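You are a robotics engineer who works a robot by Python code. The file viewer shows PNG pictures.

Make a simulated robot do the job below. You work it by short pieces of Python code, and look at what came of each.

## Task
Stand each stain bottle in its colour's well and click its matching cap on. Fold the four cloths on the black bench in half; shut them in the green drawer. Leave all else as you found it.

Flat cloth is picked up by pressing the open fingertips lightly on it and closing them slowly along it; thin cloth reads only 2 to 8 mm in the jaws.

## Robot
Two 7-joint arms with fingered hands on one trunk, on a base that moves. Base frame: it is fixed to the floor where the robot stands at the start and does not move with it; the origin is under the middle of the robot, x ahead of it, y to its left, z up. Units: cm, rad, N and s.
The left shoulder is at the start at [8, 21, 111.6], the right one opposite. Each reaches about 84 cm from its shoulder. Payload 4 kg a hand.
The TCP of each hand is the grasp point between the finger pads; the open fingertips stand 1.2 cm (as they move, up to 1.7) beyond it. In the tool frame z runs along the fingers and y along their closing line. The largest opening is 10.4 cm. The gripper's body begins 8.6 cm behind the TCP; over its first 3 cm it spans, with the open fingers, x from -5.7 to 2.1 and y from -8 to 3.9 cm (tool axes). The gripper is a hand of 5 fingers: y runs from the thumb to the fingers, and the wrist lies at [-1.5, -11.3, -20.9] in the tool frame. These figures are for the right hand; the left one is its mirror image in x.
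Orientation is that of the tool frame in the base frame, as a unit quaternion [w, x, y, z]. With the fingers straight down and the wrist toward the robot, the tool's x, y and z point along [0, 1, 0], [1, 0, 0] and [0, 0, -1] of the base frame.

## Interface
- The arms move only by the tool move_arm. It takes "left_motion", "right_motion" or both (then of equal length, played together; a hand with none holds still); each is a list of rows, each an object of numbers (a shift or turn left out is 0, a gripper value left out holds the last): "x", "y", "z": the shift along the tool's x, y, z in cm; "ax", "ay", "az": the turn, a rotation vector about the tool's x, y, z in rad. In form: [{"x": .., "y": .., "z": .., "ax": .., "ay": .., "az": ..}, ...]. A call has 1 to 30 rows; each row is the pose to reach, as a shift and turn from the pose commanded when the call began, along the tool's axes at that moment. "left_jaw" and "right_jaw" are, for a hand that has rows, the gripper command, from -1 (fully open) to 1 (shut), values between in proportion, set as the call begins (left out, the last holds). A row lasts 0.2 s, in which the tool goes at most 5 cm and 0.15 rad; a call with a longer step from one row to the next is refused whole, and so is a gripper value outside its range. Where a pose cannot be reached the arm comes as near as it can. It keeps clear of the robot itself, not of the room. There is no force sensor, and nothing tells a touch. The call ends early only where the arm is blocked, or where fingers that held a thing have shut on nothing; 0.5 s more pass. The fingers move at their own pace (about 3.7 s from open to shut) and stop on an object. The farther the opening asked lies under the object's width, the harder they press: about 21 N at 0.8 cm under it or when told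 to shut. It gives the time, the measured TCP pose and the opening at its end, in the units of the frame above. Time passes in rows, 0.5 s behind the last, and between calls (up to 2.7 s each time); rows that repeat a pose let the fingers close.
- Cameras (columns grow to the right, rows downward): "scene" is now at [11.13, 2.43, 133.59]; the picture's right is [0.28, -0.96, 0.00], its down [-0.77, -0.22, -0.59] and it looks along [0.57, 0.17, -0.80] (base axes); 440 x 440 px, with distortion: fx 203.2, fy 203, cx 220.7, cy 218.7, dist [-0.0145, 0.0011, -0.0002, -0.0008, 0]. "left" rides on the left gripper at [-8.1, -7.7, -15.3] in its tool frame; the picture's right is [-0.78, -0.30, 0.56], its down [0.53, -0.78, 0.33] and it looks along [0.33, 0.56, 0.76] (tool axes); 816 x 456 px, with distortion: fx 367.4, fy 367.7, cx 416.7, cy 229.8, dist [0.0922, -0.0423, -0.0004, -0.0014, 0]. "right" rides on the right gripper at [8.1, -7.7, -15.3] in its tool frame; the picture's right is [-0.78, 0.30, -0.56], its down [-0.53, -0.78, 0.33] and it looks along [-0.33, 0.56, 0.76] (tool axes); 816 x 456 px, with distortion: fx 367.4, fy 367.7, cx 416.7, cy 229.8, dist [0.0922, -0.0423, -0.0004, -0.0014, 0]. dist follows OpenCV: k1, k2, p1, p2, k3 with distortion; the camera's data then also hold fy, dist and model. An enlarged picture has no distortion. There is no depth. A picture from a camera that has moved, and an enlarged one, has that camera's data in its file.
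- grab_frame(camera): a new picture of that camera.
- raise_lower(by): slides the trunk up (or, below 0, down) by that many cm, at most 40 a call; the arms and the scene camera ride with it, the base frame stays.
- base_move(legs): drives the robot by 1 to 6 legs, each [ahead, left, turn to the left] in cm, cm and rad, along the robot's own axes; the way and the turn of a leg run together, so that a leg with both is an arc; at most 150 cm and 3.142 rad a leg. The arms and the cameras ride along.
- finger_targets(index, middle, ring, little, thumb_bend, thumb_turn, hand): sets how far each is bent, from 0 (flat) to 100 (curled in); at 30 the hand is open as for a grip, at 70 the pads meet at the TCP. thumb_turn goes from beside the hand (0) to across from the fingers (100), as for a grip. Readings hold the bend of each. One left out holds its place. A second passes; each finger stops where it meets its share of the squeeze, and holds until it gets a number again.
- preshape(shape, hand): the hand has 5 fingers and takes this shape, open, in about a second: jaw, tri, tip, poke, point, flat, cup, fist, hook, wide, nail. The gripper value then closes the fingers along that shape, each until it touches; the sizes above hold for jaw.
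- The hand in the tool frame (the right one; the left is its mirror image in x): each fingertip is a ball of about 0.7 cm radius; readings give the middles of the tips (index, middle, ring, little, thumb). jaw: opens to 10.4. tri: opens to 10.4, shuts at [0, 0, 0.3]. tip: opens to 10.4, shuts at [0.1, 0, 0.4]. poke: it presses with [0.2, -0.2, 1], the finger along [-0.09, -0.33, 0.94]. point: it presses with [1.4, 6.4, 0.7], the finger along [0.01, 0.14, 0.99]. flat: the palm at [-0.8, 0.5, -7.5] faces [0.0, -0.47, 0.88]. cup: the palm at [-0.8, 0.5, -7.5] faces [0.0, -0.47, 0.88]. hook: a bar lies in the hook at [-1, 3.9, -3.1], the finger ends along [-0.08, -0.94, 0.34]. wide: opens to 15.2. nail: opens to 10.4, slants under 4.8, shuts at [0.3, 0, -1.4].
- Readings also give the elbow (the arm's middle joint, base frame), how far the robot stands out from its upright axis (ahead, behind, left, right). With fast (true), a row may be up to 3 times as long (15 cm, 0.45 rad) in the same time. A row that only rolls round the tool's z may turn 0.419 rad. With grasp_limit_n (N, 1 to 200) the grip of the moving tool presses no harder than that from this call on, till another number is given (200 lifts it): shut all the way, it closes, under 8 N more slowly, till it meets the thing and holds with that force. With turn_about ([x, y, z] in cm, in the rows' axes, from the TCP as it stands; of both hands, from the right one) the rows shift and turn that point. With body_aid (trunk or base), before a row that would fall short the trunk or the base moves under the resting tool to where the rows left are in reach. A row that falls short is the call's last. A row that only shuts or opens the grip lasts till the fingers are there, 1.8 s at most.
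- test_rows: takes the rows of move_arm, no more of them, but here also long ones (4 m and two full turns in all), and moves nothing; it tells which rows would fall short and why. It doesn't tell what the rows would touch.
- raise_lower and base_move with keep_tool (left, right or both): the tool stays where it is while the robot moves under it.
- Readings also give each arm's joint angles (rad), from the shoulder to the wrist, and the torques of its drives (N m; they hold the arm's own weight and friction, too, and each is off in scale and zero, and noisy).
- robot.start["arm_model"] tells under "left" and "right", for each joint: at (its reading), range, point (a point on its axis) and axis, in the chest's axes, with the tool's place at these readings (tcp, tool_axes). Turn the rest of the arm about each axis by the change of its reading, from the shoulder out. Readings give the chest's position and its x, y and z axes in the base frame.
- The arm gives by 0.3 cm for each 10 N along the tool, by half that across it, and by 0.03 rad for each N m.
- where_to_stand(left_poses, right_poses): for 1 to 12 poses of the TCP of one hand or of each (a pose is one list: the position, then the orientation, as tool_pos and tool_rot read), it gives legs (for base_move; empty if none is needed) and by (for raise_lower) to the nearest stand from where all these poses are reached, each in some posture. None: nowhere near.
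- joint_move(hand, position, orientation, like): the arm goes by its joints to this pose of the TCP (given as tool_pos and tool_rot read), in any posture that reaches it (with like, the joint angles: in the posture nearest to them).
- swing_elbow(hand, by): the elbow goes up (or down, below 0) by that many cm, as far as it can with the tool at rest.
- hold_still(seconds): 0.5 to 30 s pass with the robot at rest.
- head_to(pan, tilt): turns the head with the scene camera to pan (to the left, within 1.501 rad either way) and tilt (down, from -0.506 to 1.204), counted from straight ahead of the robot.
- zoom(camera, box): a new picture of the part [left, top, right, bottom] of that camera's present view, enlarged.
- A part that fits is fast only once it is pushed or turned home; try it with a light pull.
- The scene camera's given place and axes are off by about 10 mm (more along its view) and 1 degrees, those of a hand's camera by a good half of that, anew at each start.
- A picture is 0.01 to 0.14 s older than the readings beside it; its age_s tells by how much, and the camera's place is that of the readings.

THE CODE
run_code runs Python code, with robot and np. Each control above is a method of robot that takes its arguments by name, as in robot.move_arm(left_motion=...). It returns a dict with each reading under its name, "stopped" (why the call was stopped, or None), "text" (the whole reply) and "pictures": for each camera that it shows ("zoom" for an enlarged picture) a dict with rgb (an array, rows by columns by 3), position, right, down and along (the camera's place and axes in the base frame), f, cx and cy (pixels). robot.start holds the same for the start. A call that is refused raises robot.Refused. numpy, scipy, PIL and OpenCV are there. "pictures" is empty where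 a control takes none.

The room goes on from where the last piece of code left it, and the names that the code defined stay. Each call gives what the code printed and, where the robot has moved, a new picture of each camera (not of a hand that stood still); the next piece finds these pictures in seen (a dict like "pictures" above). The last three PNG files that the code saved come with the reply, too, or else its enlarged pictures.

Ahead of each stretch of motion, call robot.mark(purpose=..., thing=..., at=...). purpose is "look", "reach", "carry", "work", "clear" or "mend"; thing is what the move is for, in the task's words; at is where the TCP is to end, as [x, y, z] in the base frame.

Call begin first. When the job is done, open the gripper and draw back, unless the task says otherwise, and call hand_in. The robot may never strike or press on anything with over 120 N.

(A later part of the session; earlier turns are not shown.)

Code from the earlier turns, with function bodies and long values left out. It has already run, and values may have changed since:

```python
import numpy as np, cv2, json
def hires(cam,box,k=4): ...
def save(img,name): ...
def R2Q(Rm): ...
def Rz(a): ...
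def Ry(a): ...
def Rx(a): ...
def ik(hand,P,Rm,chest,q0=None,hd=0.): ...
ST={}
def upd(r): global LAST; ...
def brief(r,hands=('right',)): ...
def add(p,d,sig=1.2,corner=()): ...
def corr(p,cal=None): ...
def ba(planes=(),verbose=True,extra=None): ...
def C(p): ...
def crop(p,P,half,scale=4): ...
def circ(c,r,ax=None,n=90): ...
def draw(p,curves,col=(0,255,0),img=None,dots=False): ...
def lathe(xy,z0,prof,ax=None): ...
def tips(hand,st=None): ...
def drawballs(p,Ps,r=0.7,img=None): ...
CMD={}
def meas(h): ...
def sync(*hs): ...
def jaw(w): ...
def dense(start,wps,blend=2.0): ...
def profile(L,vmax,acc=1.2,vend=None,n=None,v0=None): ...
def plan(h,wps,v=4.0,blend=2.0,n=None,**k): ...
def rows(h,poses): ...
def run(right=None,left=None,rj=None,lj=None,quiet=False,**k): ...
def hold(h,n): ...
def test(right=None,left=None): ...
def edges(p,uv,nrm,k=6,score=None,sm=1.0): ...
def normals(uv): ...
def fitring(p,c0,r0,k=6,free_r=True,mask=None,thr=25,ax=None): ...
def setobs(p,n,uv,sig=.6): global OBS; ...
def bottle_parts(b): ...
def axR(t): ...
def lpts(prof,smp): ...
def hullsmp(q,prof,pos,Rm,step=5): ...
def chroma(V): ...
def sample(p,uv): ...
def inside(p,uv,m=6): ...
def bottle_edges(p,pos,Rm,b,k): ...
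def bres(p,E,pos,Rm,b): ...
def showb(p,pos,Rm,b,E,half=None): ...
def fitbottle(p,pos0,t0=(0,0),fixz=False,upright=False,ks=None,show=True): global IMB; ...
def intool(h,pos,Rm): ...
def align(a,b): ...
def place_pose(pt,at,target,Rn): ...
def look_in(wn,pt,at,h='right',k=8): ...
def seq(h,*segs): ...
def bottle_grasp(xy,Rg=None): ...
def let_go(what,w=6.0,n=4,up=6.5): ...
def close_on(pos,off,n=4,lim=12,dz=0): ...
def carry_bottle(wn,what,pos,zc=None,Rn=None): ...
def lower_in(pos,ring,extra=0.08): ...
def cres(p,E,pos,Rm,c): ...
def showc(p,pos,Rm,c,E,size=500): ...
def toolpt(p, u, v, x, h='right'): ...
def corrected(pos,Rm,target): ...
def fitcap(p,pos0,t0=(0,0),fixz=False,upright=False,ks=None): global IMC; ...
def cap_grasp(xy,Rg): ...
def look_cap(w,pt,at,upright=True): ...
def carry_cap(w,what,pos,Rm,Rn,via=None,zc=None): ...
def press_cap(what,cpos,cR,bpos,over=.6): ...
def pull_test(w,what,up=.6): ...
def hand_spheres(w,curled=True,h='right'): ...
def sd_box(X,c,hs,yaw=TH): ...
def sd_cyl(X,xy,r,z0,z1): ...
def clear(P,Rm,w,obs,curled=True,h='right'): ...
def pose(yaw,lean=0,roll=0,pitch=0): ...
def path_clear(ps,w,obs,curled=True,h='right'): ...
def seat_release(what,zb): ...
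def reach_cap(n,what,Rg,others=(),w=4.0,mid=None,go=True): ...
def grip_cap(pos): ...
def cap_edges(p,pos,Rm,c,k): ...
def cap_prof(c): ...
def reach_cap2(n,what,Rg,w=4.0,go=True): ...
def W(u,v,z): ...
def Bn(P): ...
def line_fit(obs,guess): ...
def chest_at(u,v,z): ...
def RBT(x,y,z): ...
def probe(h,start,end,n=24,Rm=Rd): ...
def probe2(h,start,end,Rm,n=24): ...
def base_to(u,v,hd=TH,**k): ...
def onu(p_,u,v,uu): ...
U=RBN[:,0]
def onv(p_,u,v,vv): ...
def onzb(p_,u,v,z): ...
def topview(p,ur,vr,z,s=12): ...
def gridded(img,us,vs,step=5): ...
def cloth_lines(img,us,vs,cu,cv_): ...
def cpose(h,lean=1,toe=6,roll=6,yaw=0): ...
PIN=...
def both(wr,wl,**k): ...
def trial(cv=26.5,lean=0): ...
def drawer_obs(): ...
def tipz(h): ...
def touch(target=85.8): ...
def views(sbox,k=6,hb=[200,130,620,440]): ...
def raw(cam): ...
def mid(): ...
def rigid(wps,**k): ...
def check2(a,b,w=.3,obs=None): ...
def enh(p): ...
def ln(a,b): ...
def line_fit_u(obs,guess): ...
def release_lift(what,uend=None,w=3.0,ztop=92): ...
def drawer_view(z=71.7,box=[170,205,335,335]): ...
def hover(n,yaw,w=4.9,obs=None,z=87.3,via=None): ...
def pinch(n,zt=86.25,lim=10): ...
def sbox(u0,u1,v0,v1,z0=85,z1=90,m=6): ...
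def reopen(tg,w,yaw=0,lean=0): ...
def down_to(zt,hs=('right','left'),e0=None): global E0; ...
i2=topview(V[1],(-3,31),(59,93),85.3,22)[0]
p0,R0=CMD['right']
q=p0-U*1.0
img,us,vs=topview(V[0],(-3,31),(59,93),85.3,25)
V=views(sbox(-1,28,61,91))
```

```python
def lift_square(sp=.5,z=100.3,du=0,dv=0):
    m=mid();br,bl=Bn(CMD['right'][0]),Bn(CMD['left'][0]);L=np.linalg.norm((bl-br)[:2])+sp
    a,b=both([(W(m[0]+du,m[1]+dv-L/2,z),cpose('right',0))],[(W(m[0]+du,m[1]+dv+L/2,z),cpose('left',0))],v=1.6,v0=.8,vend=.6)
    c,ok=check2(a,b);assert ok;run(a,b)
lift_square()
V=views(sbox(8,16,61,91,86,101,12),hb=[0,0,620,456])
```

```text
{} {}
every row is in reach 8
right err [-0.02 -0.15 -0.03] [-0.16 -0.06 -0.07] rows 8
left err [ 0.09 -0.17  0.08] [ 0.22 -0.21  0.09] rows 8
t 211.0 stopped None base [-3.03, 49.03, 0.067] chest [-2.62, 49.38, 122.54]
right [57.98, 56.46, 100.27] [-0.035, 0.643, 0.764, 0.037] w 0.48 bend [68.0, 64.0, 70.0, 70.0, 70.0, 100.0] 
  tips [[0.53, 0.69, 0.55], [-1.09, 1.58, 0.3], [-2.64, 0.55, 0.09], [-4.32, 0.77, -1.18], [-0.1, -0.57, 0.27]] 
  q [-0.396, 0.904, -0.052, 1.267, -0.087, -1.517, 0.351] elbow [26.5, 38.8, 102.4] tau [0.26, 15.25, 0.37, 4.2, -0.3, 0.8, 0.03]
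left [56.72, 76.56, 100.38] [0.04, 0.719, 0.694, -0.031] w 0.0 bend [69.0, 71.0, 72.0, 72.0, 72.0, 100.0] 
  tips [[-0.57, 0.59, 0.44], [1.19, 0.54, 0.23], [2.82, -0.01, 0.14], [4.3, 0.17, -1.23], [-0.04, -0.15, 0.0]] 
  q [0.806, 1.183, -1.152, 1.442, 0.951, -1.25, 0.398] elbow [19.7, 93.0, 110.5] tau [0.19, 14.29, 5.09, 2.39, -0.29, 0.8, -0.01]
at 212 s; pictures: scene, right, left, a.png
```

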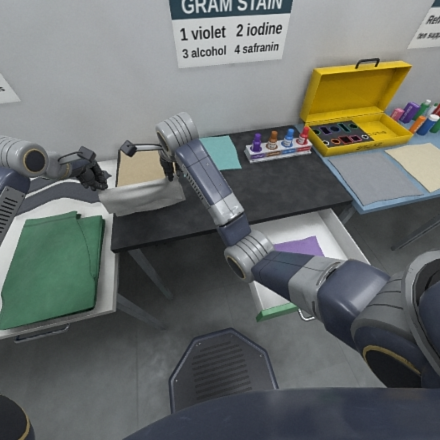

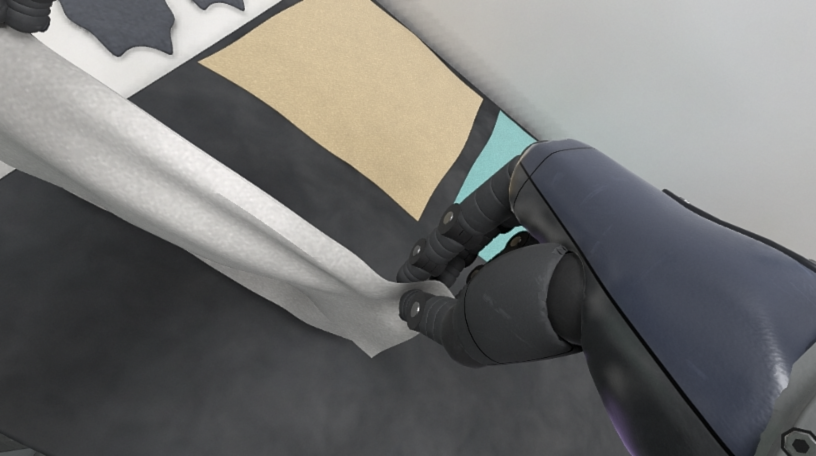

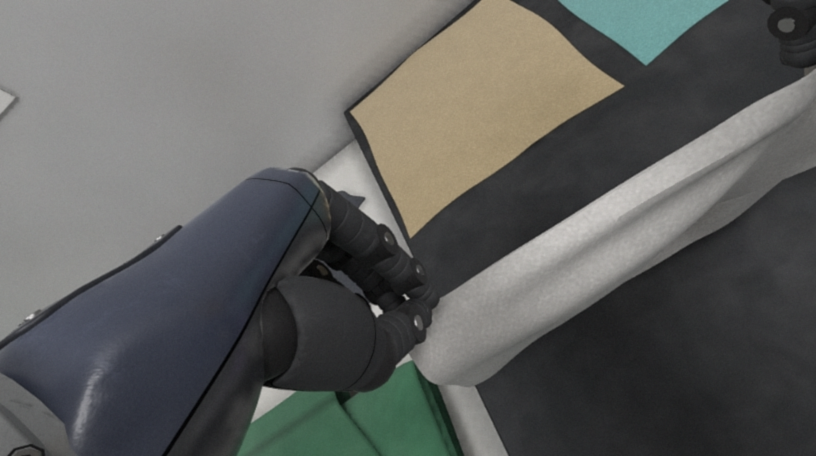

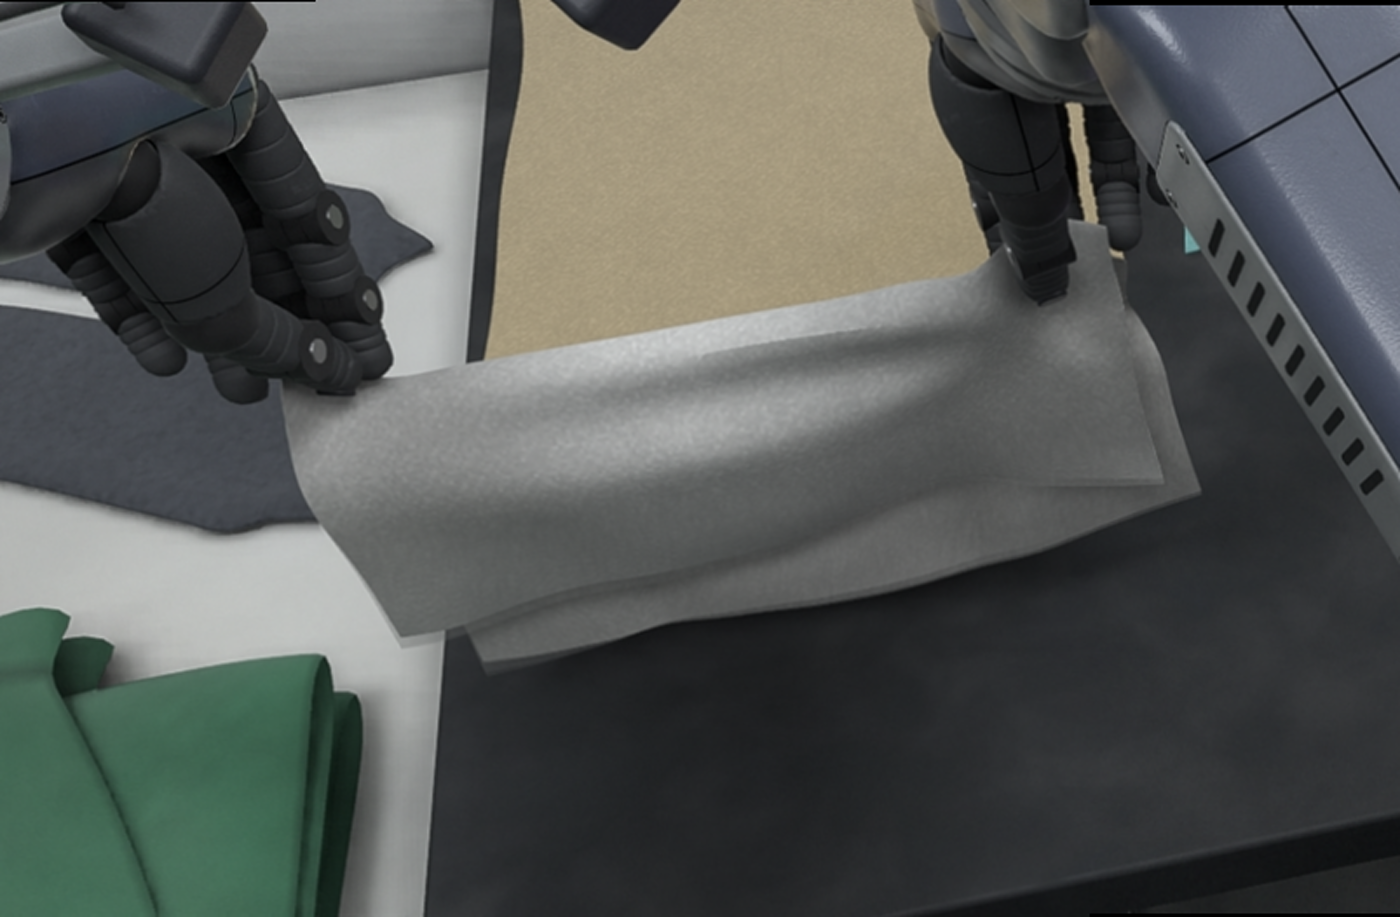

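```python
robot.mark(purpose='carry',thing='folded white cloth into the green drawer',at=W(-7.6,16.2,73.7).tolist())
base_to(-50,42)
def square(wps,**k):
    """both hands, square to the drawer, spacing kept; waypoints of the point between them"""
    L=np.linalg.norm((CMD['left'][0]-CMD['right'][0])[:2])
    return both([(W(q[0],q[1]-L/2,q[2]),cpose('right',q[3] if len(q)>3 else 0)) for q in wps],[(W(q[0],q[1]+L/2,q[2]),cpose('left',q[3] if len(q)>3 else 0)) for q in wps],**k)
print(mid())
a,b=square([(-7,42,100),(-22.5,26.2,98),(-23,26.2,85.6)],v=3,blend=7,acc=.6,v0=.5,vend=.5);c,ok=check2(a,b)
assert ok and c>1
run(a,b)
```

```text
base [-50.13  42.83] 0.073 None t 214.1
[ 11.46  55.91 100.33]
{} {}
right hand would fall short: row 15, 16, 17, 18, 19, 20, 21, 22, 23, 24 (row 15: the arm would meet the robot's body; short by 1.1 cm and 0.0 rad; another posture of the arm reaches the last pose; with body_aid the robot looks for a place from which the rows are in reach) 24
Traceback (most recent call last):
  File "code83", line 10, in <module>
    assert ok and c>1
           ^^^^^^^^^^
AssertionError
at 214 s; pictures: scene, right, left
```

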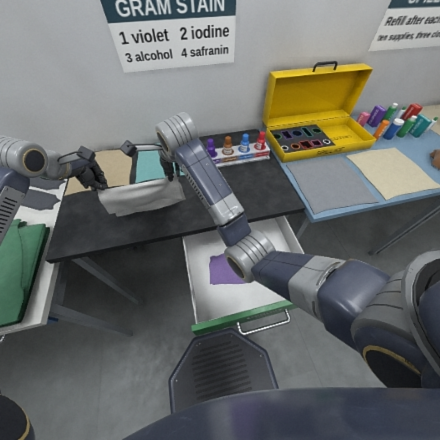

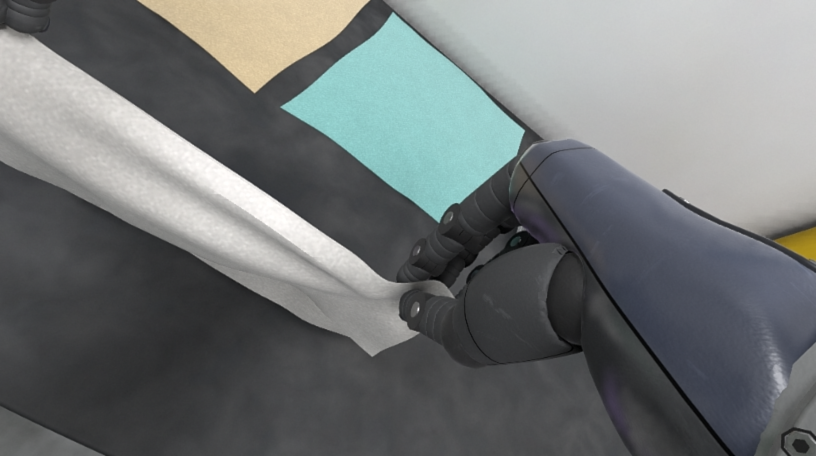

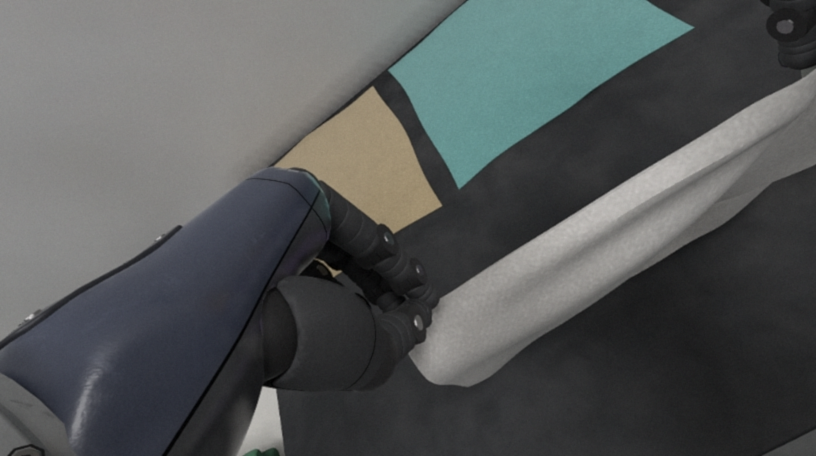

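```python
a,b=square([(-4,42,100),(-12,26.2,96),(-19,26.2,88),(-23,26.2,85.6)],v=3,blend=5,acc=.6,v0=.5,vend=.5);c,ok=check2(a,b)
print(np.array([Bn((x[0]+y[0])/2) for x,y in zip(a,b)]))
assert ok and c>1
run(a,b)
```

```text
{} {}
every row is in reach 23
[[ 10.88  55.4  100.31]
 [  9.89  54.5  100.29]
 [  8.48  53.23 100.26]
 [  6.65  51.59 100.22]
 [  4.5   49.65 100.18]
 [  2.34  47.71 100.13]
 [  0.18  45.76 100.09]
 [ -1.92  43.74  99.99]
 [ -3.79  41.53  99.71]
 [ -5.39  39.14  99.25]
 [ -6.72  36.62  98.64]
 [ -8.01  34.09  98.  ]
 [ -9.29  31.55  97.36]
 [-10.65  29.09  96.6 ]
 [-12.37  27.22  95.24]
 [-14.32  26.31  93.31]
 [-16.11  26.2   91.31]
 [-17.66  26.2   89.54]
 [-19.11  26.2   88.14]
 [-20.45  26.2   87.15]
 [-21.59  26.2   86.45]
 [-22.44  26.2   85.94]
 [-23.    26.2   85.6 ]]
right err [-0.08  0.07 -0.1 ] [-0.08  0.03 -0.06] rows 23
left err [ 0.01 -0.03 -0.06] [ 0.06 -0.04  0.16] rows 23
t 219.8 stopped None base [-2.82, 29.14, 0.073] chest [-2.44, 28.96, 122.58]
right [25.98, 4.42, 85.5] [-0.036, 0.643, 0.764, 0.037] w 0.48 bend [68.0, 64.0, 70.0, 70.0, 70.0, 100.0] 
  tips [[0.53, 0.69, 0.55], [-1.09, 1.58, 0.3], [-2.64, 0.55, 0.09], [-4.32, 0.77, -1.18], [-0.1, -0.57, 0.27]] 
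  q [0.309, -0.562, 0.408, 2.3, 0.716, -1.326, -0.693] elbow [-10.0, 13.5, 98.2] tau [0.39, -1.89, 0.62, 4.96, 0.58, 0.73, 0.04]
left [24.7, 24.38, 85.54] [0.04, 0.718, 0.694, -0.033] w 0.0 bend [69.0, 71.0, 72.0, 72.0, 72.0, 100.0] 
  tips [[-0.57, 0.59, 0.44], [1.19, 0.54, 0.23], [2.82, -0.01, 0.14], [4.3, 0.17, -1.23], [-0.04, -0.15, 0.0]] 
  q [0.115, 0.717, -1.866, 2.0, 0.014, -1.77, 1.765] elbow [23.3, 56.1, 100.31] tau [0.26, 7.26, 2.72, 4.49, -0.84, -0.04, 0.02]
at 220 s; pictures: scene, right, left
```

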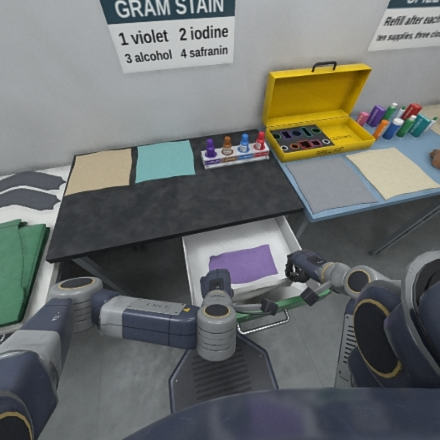

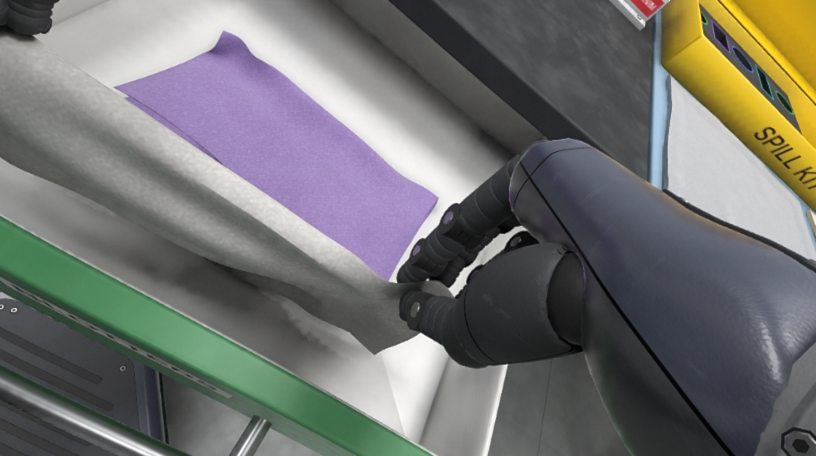

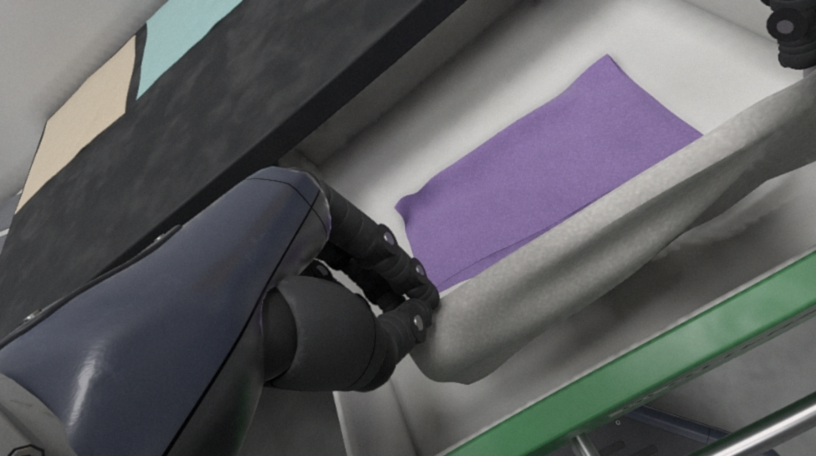

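```python
print(mid())
a,b=square([(-18,26.2,82.8),(-7.6,26.2,73.7)],v=1.4,blend=2,acc=.4,v0=.5,vend=.5)
print(len(a),len(b))
print(check2(a,b))
```

```text
[-23.   26.2  85.6]
16 16
{'floor': 1.2} {'floor': 1.2}
every row is in reach 16
(1.2, True)
at 220 s; pictures: scene
```

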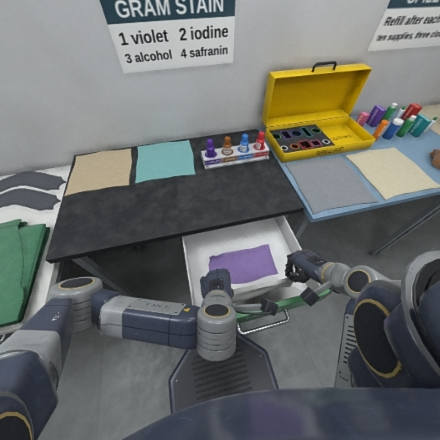

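```python
views([170,205,350,360],6)
print(ST.keys())
```

```text
dict_keys(['stopped', 't', 'left_tool_pos', 'left_tool_rot', 'left_gripper_width', 'left_shape', 'left_bend', 'left_fingertips', 'left_joint angles', 'left_joint torques', 'left_elbow', 'right_tool_pos', 'right_tool_rot', 'right_gripper_width', 'right_shape', 'right_bend', 'right_fingertips', 'right_joint angles', 'right_joint torques', 'right_elbow', 'trunk travel left (down, up)', 'robot x, y, heading', 'stands out', 'chest position', 'chest axes', 'head pan, tilt', 'arm_model', "right joints allow a turn about the tool's z of", "left joints allow a turn about the tool's z of", 'stopped in row 9 (left hand)'])
at 220 s; pictures: b.png, a.png
```

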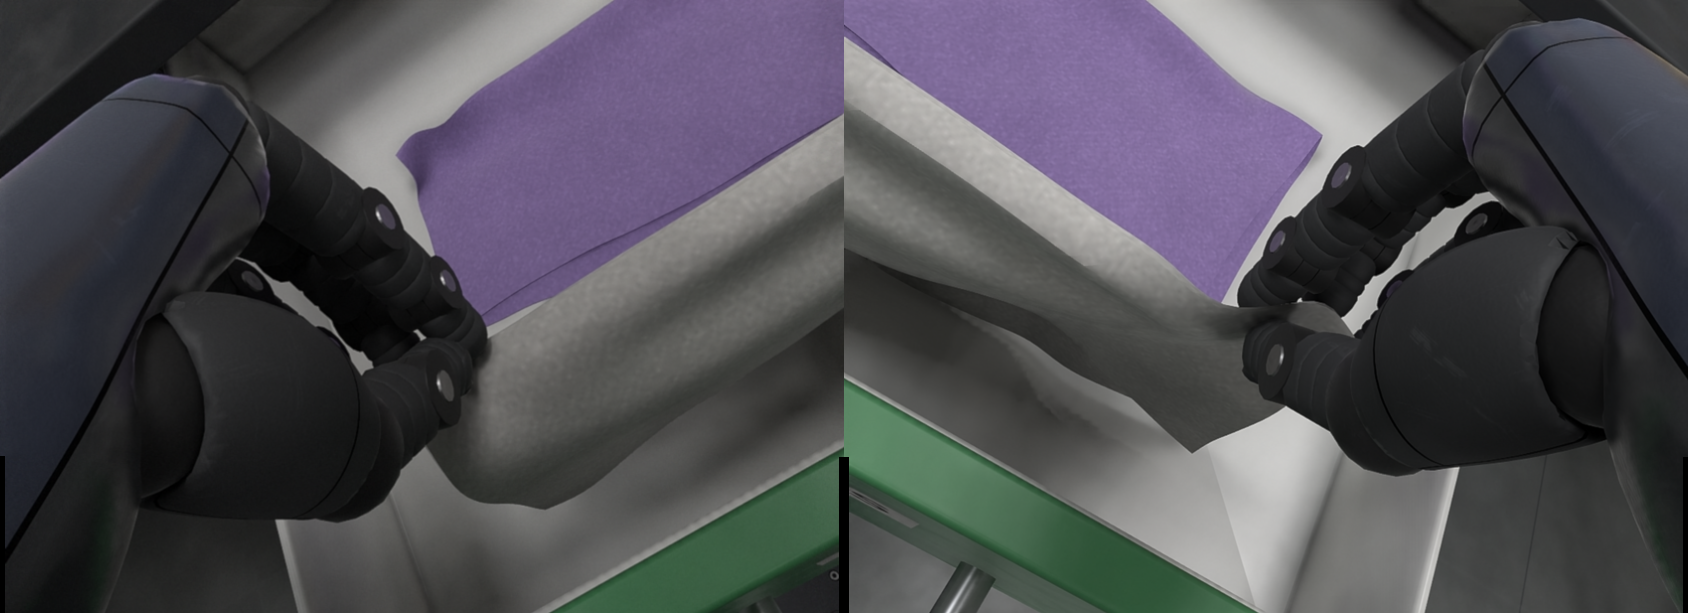

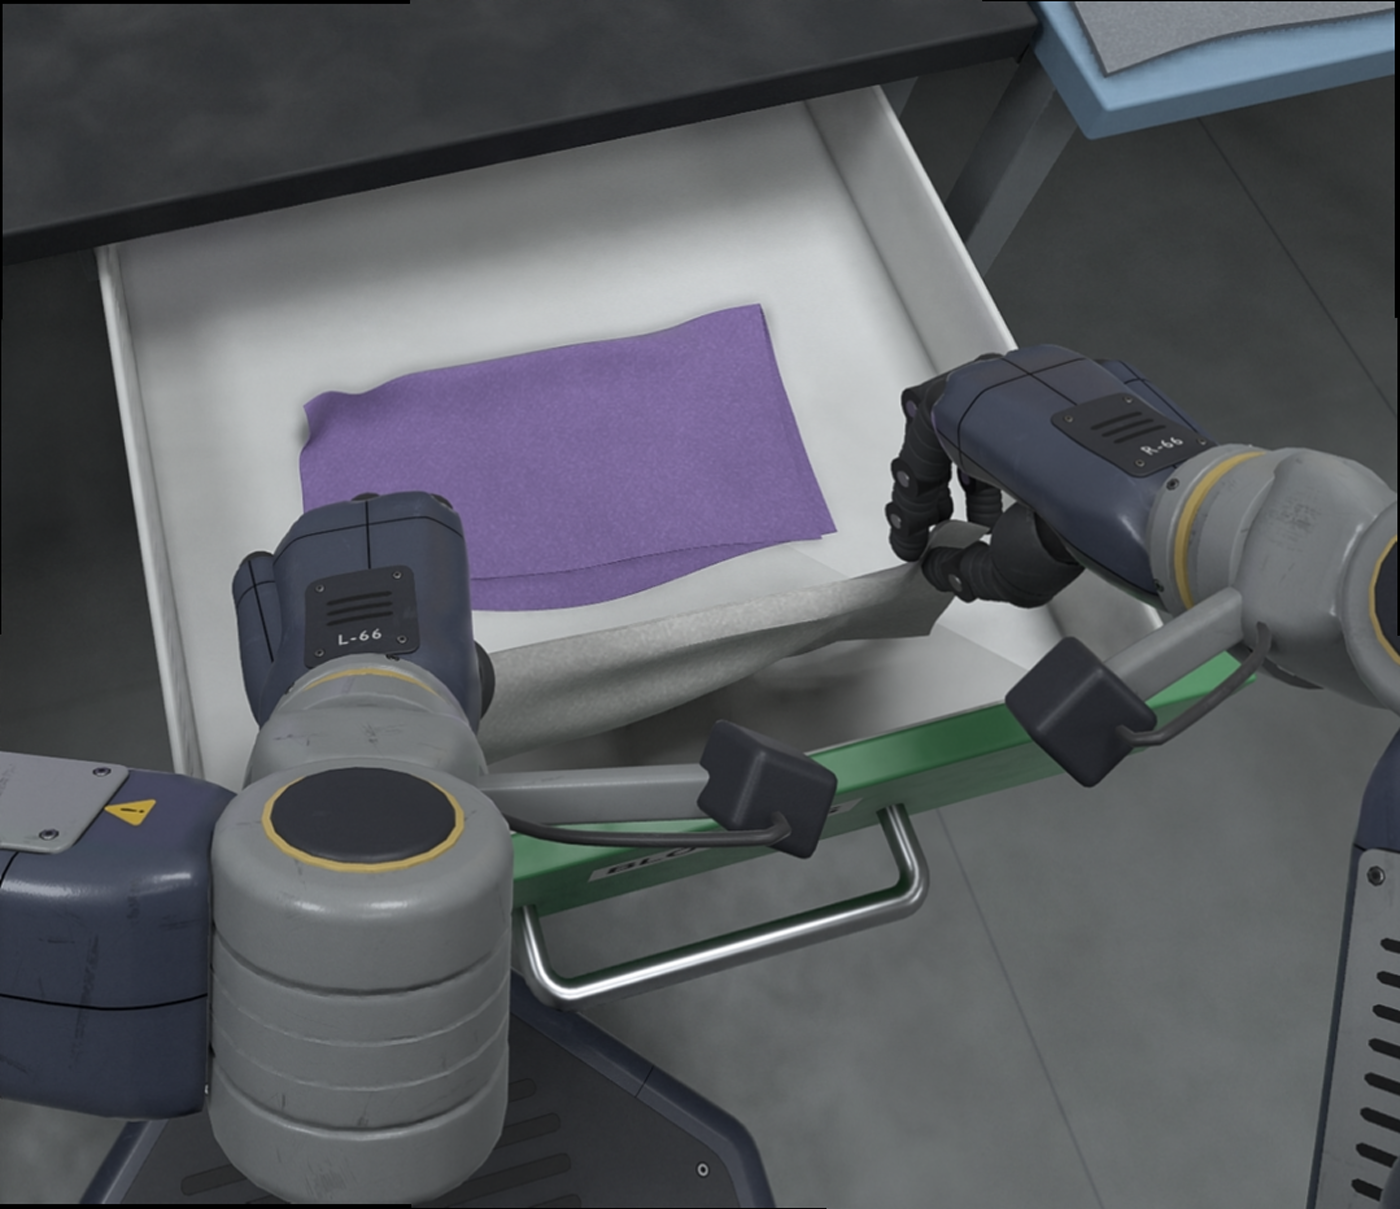

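```python
robot.mark(purpose='carry',thing='folded white cloth',at=W(-7.6,26.2-9.9,73.7).tolist())
a,b=square([(-18,26.2,82.8),(-7.6,26.2,73.7)],v=1.4,blend=2,acc=.4,v0=.5,vend=.5)
run(a,b)
views([170,205,350,360],6)
```

```text
right err [-0.06  0.05 -0.04] [-0.08  0.02  0.1 ] rows 16
left err [-0.05  0.04 -0.08] [0.23 0.11 0.07] rows 16
t 224.0 stopped None base [-2.82, 29.14, 0.073] chest [-2.32, 28.97, 122.52]
right [41.36, 5.44, 73.66] [-0.036, 0.642, 0.765, 0.037] w 0.48 bend [68.0, 64.0, 70.0, 70.0, 70.0, 100.0] 
  tips [[0.53, 0.69, 0.55], [-1.09, 1.58, 0.3], [-2.64, 0.55, 0.09], [-4.32, 0.77, -1.18], [-0.1, -0.57, 0.27]] 
  q [0.18, -0.103, 0.223, 1.651, 0.464, -1.033, -0.597] elbow [2.0, 9.6, 92.9] tau [0.3, 4.58, 0.26, 5.2, 0.38, 0.76, 0.04]
left [40.0, 25.49, 73.62] [0.038, 0.719, 0.694, -0.033] w 0.0 bend [69.0, 71.0, 72.0, 72.0, 72.0, 100.0] 
  tips [[-0.57, 0.59, 0.44], [1.19, 0.54, 0.23], [2.82, -0.01, 0.14], [4.3, 0.17, -1.23], [-0.04, -0.15, 0.0]] 
  q [0.206, 0.792, -1.848, 1.421, 0.103, -1.114, 1.648] elbow [24.3, 58.3, 101.9] tau [0.35, 9.2, 3.6, 4.05, -0.82, -0.11, 0.05]
at 224 s; pictures: scene, right, left, b.png, a.png
```

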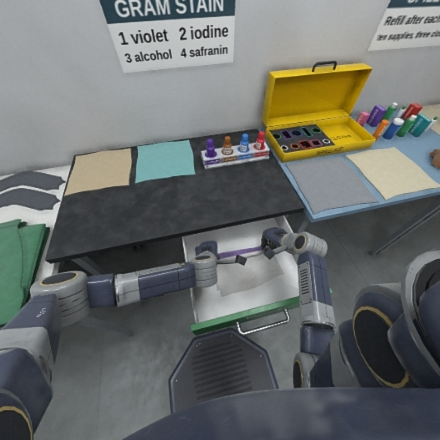

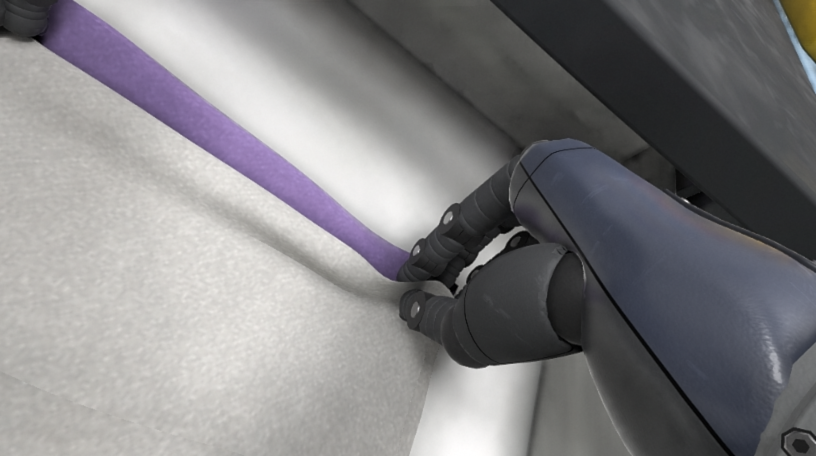

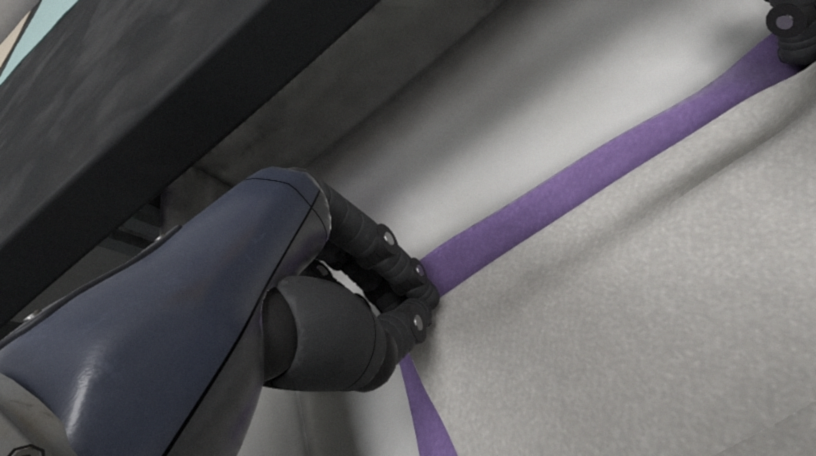

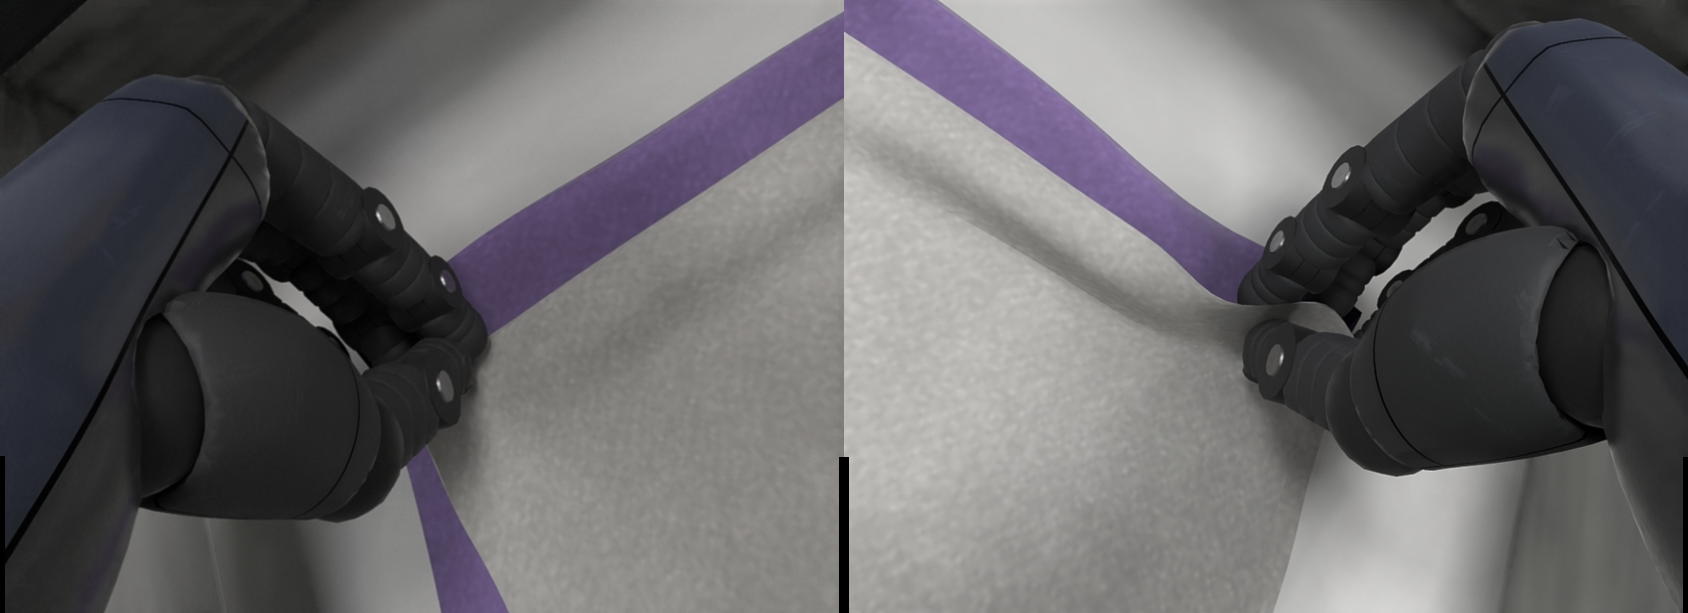

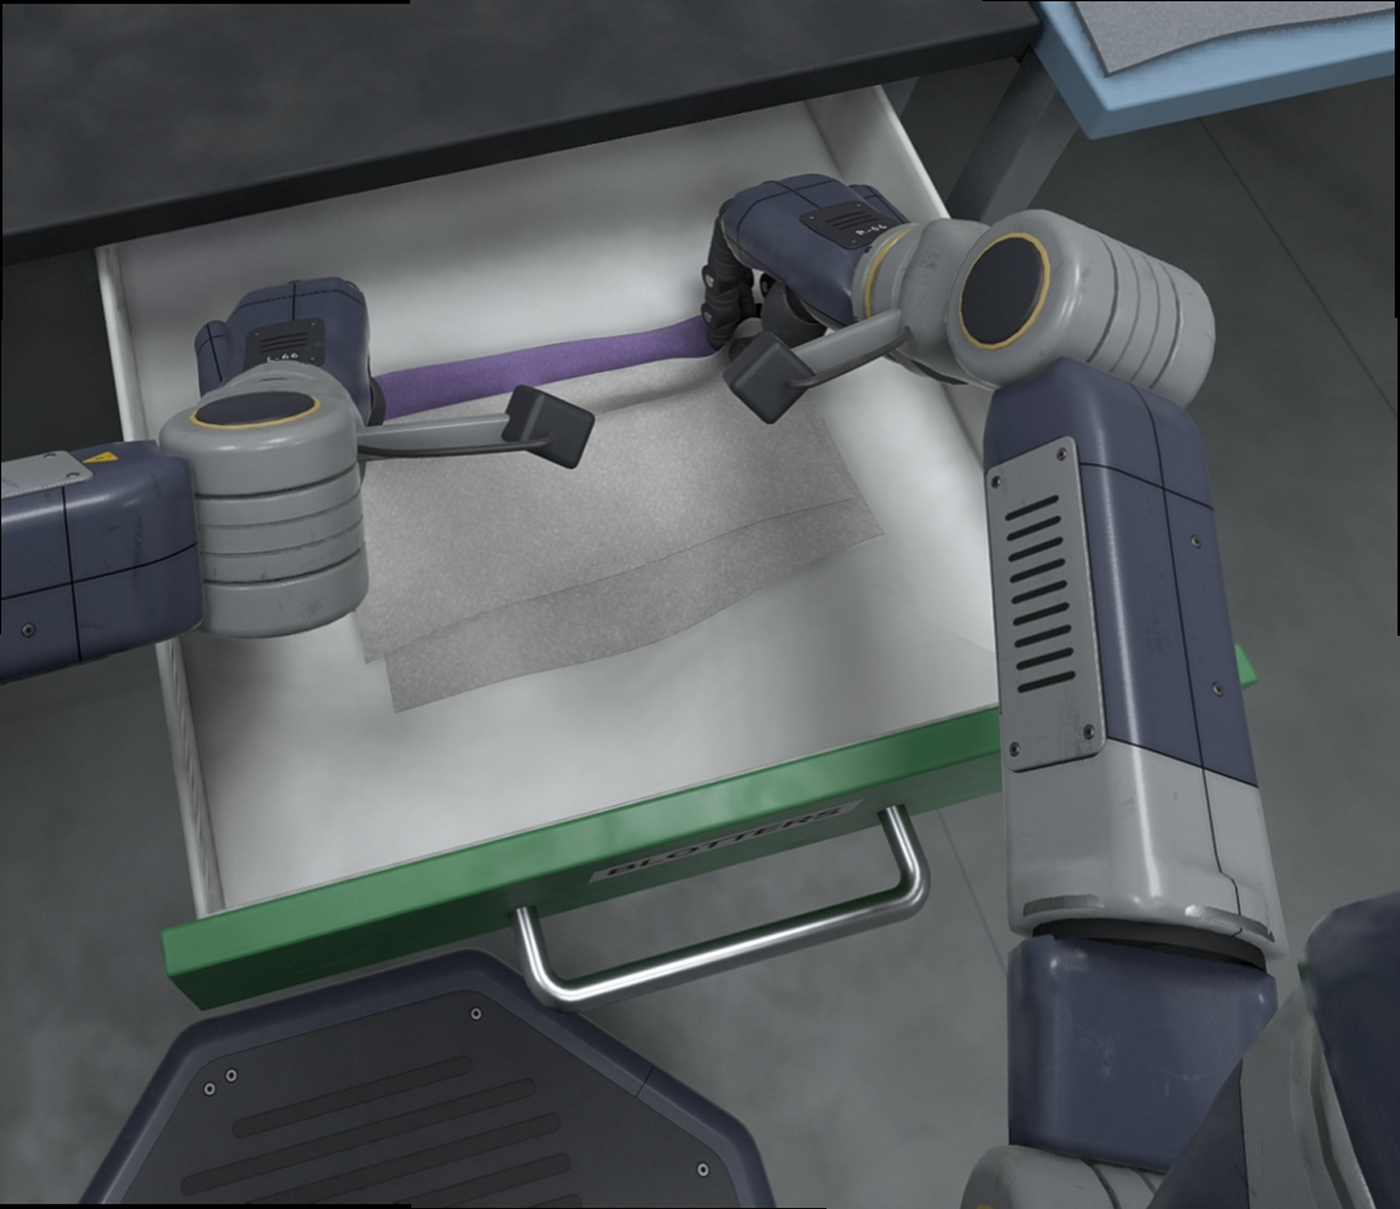

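```python
release_lift('folded white cloth')
s=drawer_view()
```

```text
{'bench': 1.9, 'floor': 1.2} {'bench': 1.9, 'floor': 1.2}
every row is in reach 15
right err [-0.09  0.02 -0.03] [-0.08  0.02  0.1 ] rows 15
left err [ 0.01  0.04 -0.04] [0.14 0.03 0.08] rows 15
t 228.8 stopped None base [-2.82, 29.14, 0.073] chest [-2.31, 28.98, 122.51]
right [40.92, 11.4, 91.97] [-0.036, 0.642, 0.765, 0.037] w 2.88 bend [58.0, 58.0, 58.0, 58.0, 59.0, 100.0] 
  tips [[0.6, 2.27, 0.47], [-1.08, 2.19, 0.41], [-2.66, 2.36, -0.12], [-4.26, 2.48, -1.16], [0.04, -2.29, 0.38]] 
  q [0.075, 0.094, 0.122, 2.143, 0.251, -1.618, -0.175] elbow [7.8, 8.9, 92.5] tau [0.46, 5.48, 0.37, 4.02, 0.42, 0.84, -0.03]
left [39.66, 31.48, 91.96] [0.039, 0.719, 0.694, -0.033] w 2.9 bend [58.0, 58.0, 59.0, 59.0, 59.0, 100.0] 
  tips [[-0.58, 2.16, 0.42], [1.03, 2.24, 0.45], [2.87, 2.22, -0.1], [4.27, 2.44, -1.31], [-0.08, -2.27, 0.33]] 
  q [0.44, 1.075, -1.662, 1.962, 0.443, -1.478, 1.44] elbow [26.0, 65.2, 108.4] tau [-0.42, 9.91, 4.39, 2.57, -0.77, 0.27, 0.02]
at 229 s; pictures: scene, right, left, a.png
```

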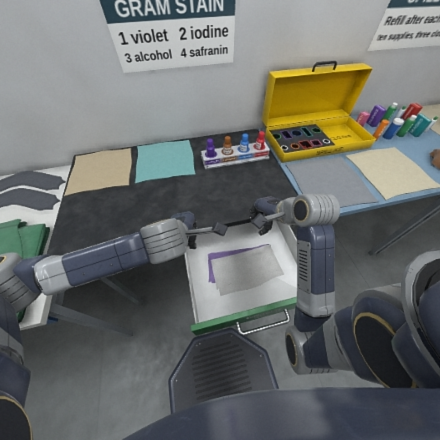

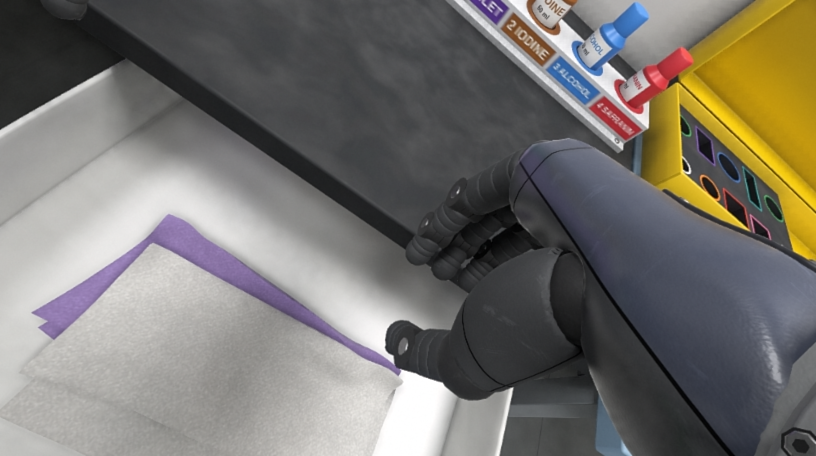

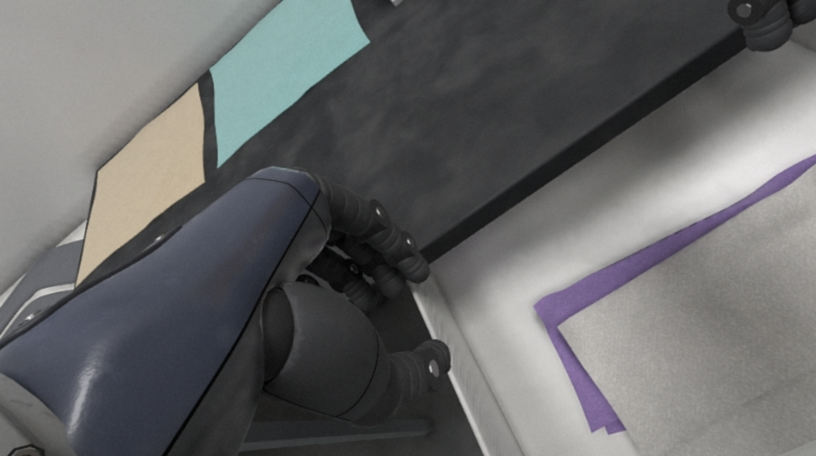

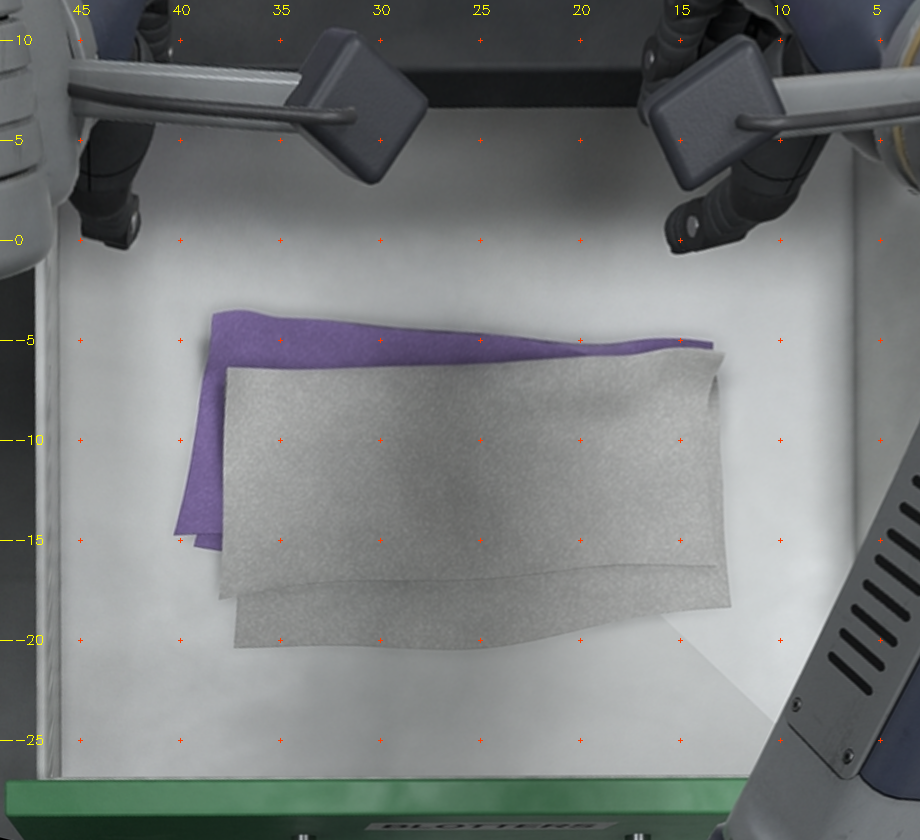

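```python
print(ST['stands out'],ST['trunk travel left (down, up)'])
bu,bv=Bn([*ST['robot x, y, heading'][:2],0])[:2];print(bu,bv)
def hypo(n,yaw,u,v,zs=(92,86.0,100.3)):
    d=np.array([bu-u,bv-v]);o={}
    for h in('right','left'):
        p=np.array(PIN[n][h])+d
        o[h]=[(W(*p,z),cpose(h,.5,yaw=yaw)) for z in zs]
    r=robot.test_rows(right_motion=rows('right',o['right']),left_motion=rows('left',o['left']))
    print(n,u,v,r['text'][:400].replace('\n',' | '))
for u in(-27,-30,-33,-36):hypo('teal',1.7,u,48.6)
for u in(-27,-30,-33):
    for v in(60,63):hypo('tan',.5,u,v)
s=hires('scene',[55,125,225,205],6)
img,us,vs=topview(s,(22,56),(28,94),85.3,20);save(gridded(img,us,vs),'a.png')
```

```text
[48.0, 27.0, 40.0, 30.0] [-60.1, 23.9]
-50.124637247885836 42.844868313111384
teal -27 48.6 every row is in reach | left fingertips at the last pose, as now bent (base frame): [[66.3, 42.9, 100.0], [66.4, 44.6, 99.8], [66.4, 46.3, 100.0], [66.7, 47.9, 101.2], [61.9, 43.5, 99.9]] | right fingertips at the last pose, as now bent (base frame): [[66.7, 25.0, 100.0], [67.1, 23.3, 99.8], [67.5, 21.7, 100.1], [68.0, 20.1, 101.1], [62.4, 23.5, 99.9]]
teal -30 48.6 every row is in reach | left fingertips at the last pose, as now bent (base frame): [[69.3, 43.1, 100.0], [69.3, 44.8, 99.8], [69.4, 46.5, 100.0], [69.6, 48.1, 101.2], [64.8, 43.7, 99.9]] | right fingertips at the last pose, as now bent (base frame): [[69.7, 25.2, 100.0], [70.1, 23.5, 99.8], [70.5, 21.9, 100.1], [71.0, 20.3, 101.1], [65.4, 23.7, 100.0]]
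teal -33 48.6 every row is in reach | left fingertips at the last pose, as now bent (base frame): [[72.3, 43.3, 100.0], [72.3, 45.0, 99.8], [72.3, 46.7, 100.0], [72.6, 48.3, 101.2], [67.8, 43.9, 99.9]] | right fingertips at the last pose, as now bent (base frame): [[72.7, 25.4, 100.0], [73.0, 23.7, 99.8], [73.5, 22.1, 100.1], [74.0, 20.5, 101.1], [68.4, 23.9, 100.0]]
teal -36 48.6 every row is in reach | left fingertips at the last pose, as now bent (base frame): [[75.3, 43.5, 100.0], [75.3, 45.2, 99.8], [75.3, 46.9, 100.0], [75.6, 48.5, 101.2], [70.8, 44.1, 99.9]] | right fingertips at the last pose, as now bent (base frame): [[75.7, 25.6, 100.0], [76.0, 23.9, 99.8], [76.5, 22.3, 100.1], [77.0, 20.7, 101.1], [71.4, 24.1, 100.0]]
tan -27 60 every row is in reach | left fingertips at the last pose, as now bent (base frame): [[64.8, 59.1, 100.0], [64.9, 60.7, 99.8], [64.9, 62.5, 100.0], [65.3, 64.1, 101.2], [60.4, 59.8, 99.9]] | right fingertips at the last pose, as now bent (base frame): [[65.8, 41.2, 100.0], [66.1, 39.5, 99.8], [66.5, 37.9, 100.1], [67.0, 36.3, 101.1], [61.5, 39.8, 100.0]]
tan -27 63 every row is in reach | left fingertips at the last pose, as now bent (base frame): [[65.0, 56.1, 100.0], [65.1, 57.7, 99.8], [65.1, 59.5, 100.0], [65.5, 61.1, 101.2], [60.6, 56.8, 99.9]] | right fingertips at the last pose, as now bent (base frame): [[66.0, 38.2, 100.0], [66.3, 36.5, 99.8], [66.7, 35.0, 100.1], [67.2, 33.3, 101.1], [61.7, 36.8, 100.0]]
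tan -30 60 every row is in reach | left fingertips at the last pose, as now bent (base frame): [[67.8, 59.3, 100.0], [67.9, 60.9, 99.8], [67.9, 62.7, 100.0], [68.2, 64.3, 101.2], [63.4, 60.0, 99.9]] | right fingertips at the last pose, as now bent (base frame): [[68.8, 41.4, 100.0], [69.1, 39.7, 99.8], [69.5, 38.1, 100.1], [70.0, 36.5, 101.1], [64.5, 40.0, 100.0]]
tan -30 63 every row is in reach | left fingertips at the last pose, as now bent (base frame): [[68.0, 56.3, 100.0], [68.1, 58.0, 99.8], [68.1, 59.7, 100.0], [68.5, 61.3, 101.2], [63.6, 57.0, 99.9]] | right fingertips at the last pose, as now bent (base frame): [[69.0, 38.4, 100.0], [69.3, 36.7, 99.8], [69.7, 35.1, 100.1], [70.2, 33.5, 101.1], [64.7, 37.0, 100.0]]
tan -33 60 right hand would fall short: row 2 (row 2: joint 4 at its end (1 is at the shoulder); short by 0.9 cm and 0.0 rad; another posture of the arm reaches the last pose; with body_aid the robot looks for a place from which the rows are in reach) | left fingertips at the last pose, as now bent (base frame): [[70.8, 59.5, 100.0], [70.9, 61.2, 99.8], [70.9, 62.9, 100.0], [71.2, 64.5, 101.2], [66.3, 60.2, 99
tan -33 63 every row is in reach | left fingertips at the last pose, as now bent (base frame): [[71.0, 56.5, 100.0], [71.1, 58.2, 99.8], [71.1, 59.9, 100.0], [71.4, 61.5, 101.2], [66.5, 57.2, 99.9]] | right fingertips at the last pose, as now bent (base frame): [[72.0, 38.6, 100.0], [72.3, 36.9, 99.9], [72.7, 35.3, 100.1], [73.2, 33.7, 101.1], [67.7, 37.2, 100.0]]
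at 229 s; pictures: scene, a.png
```

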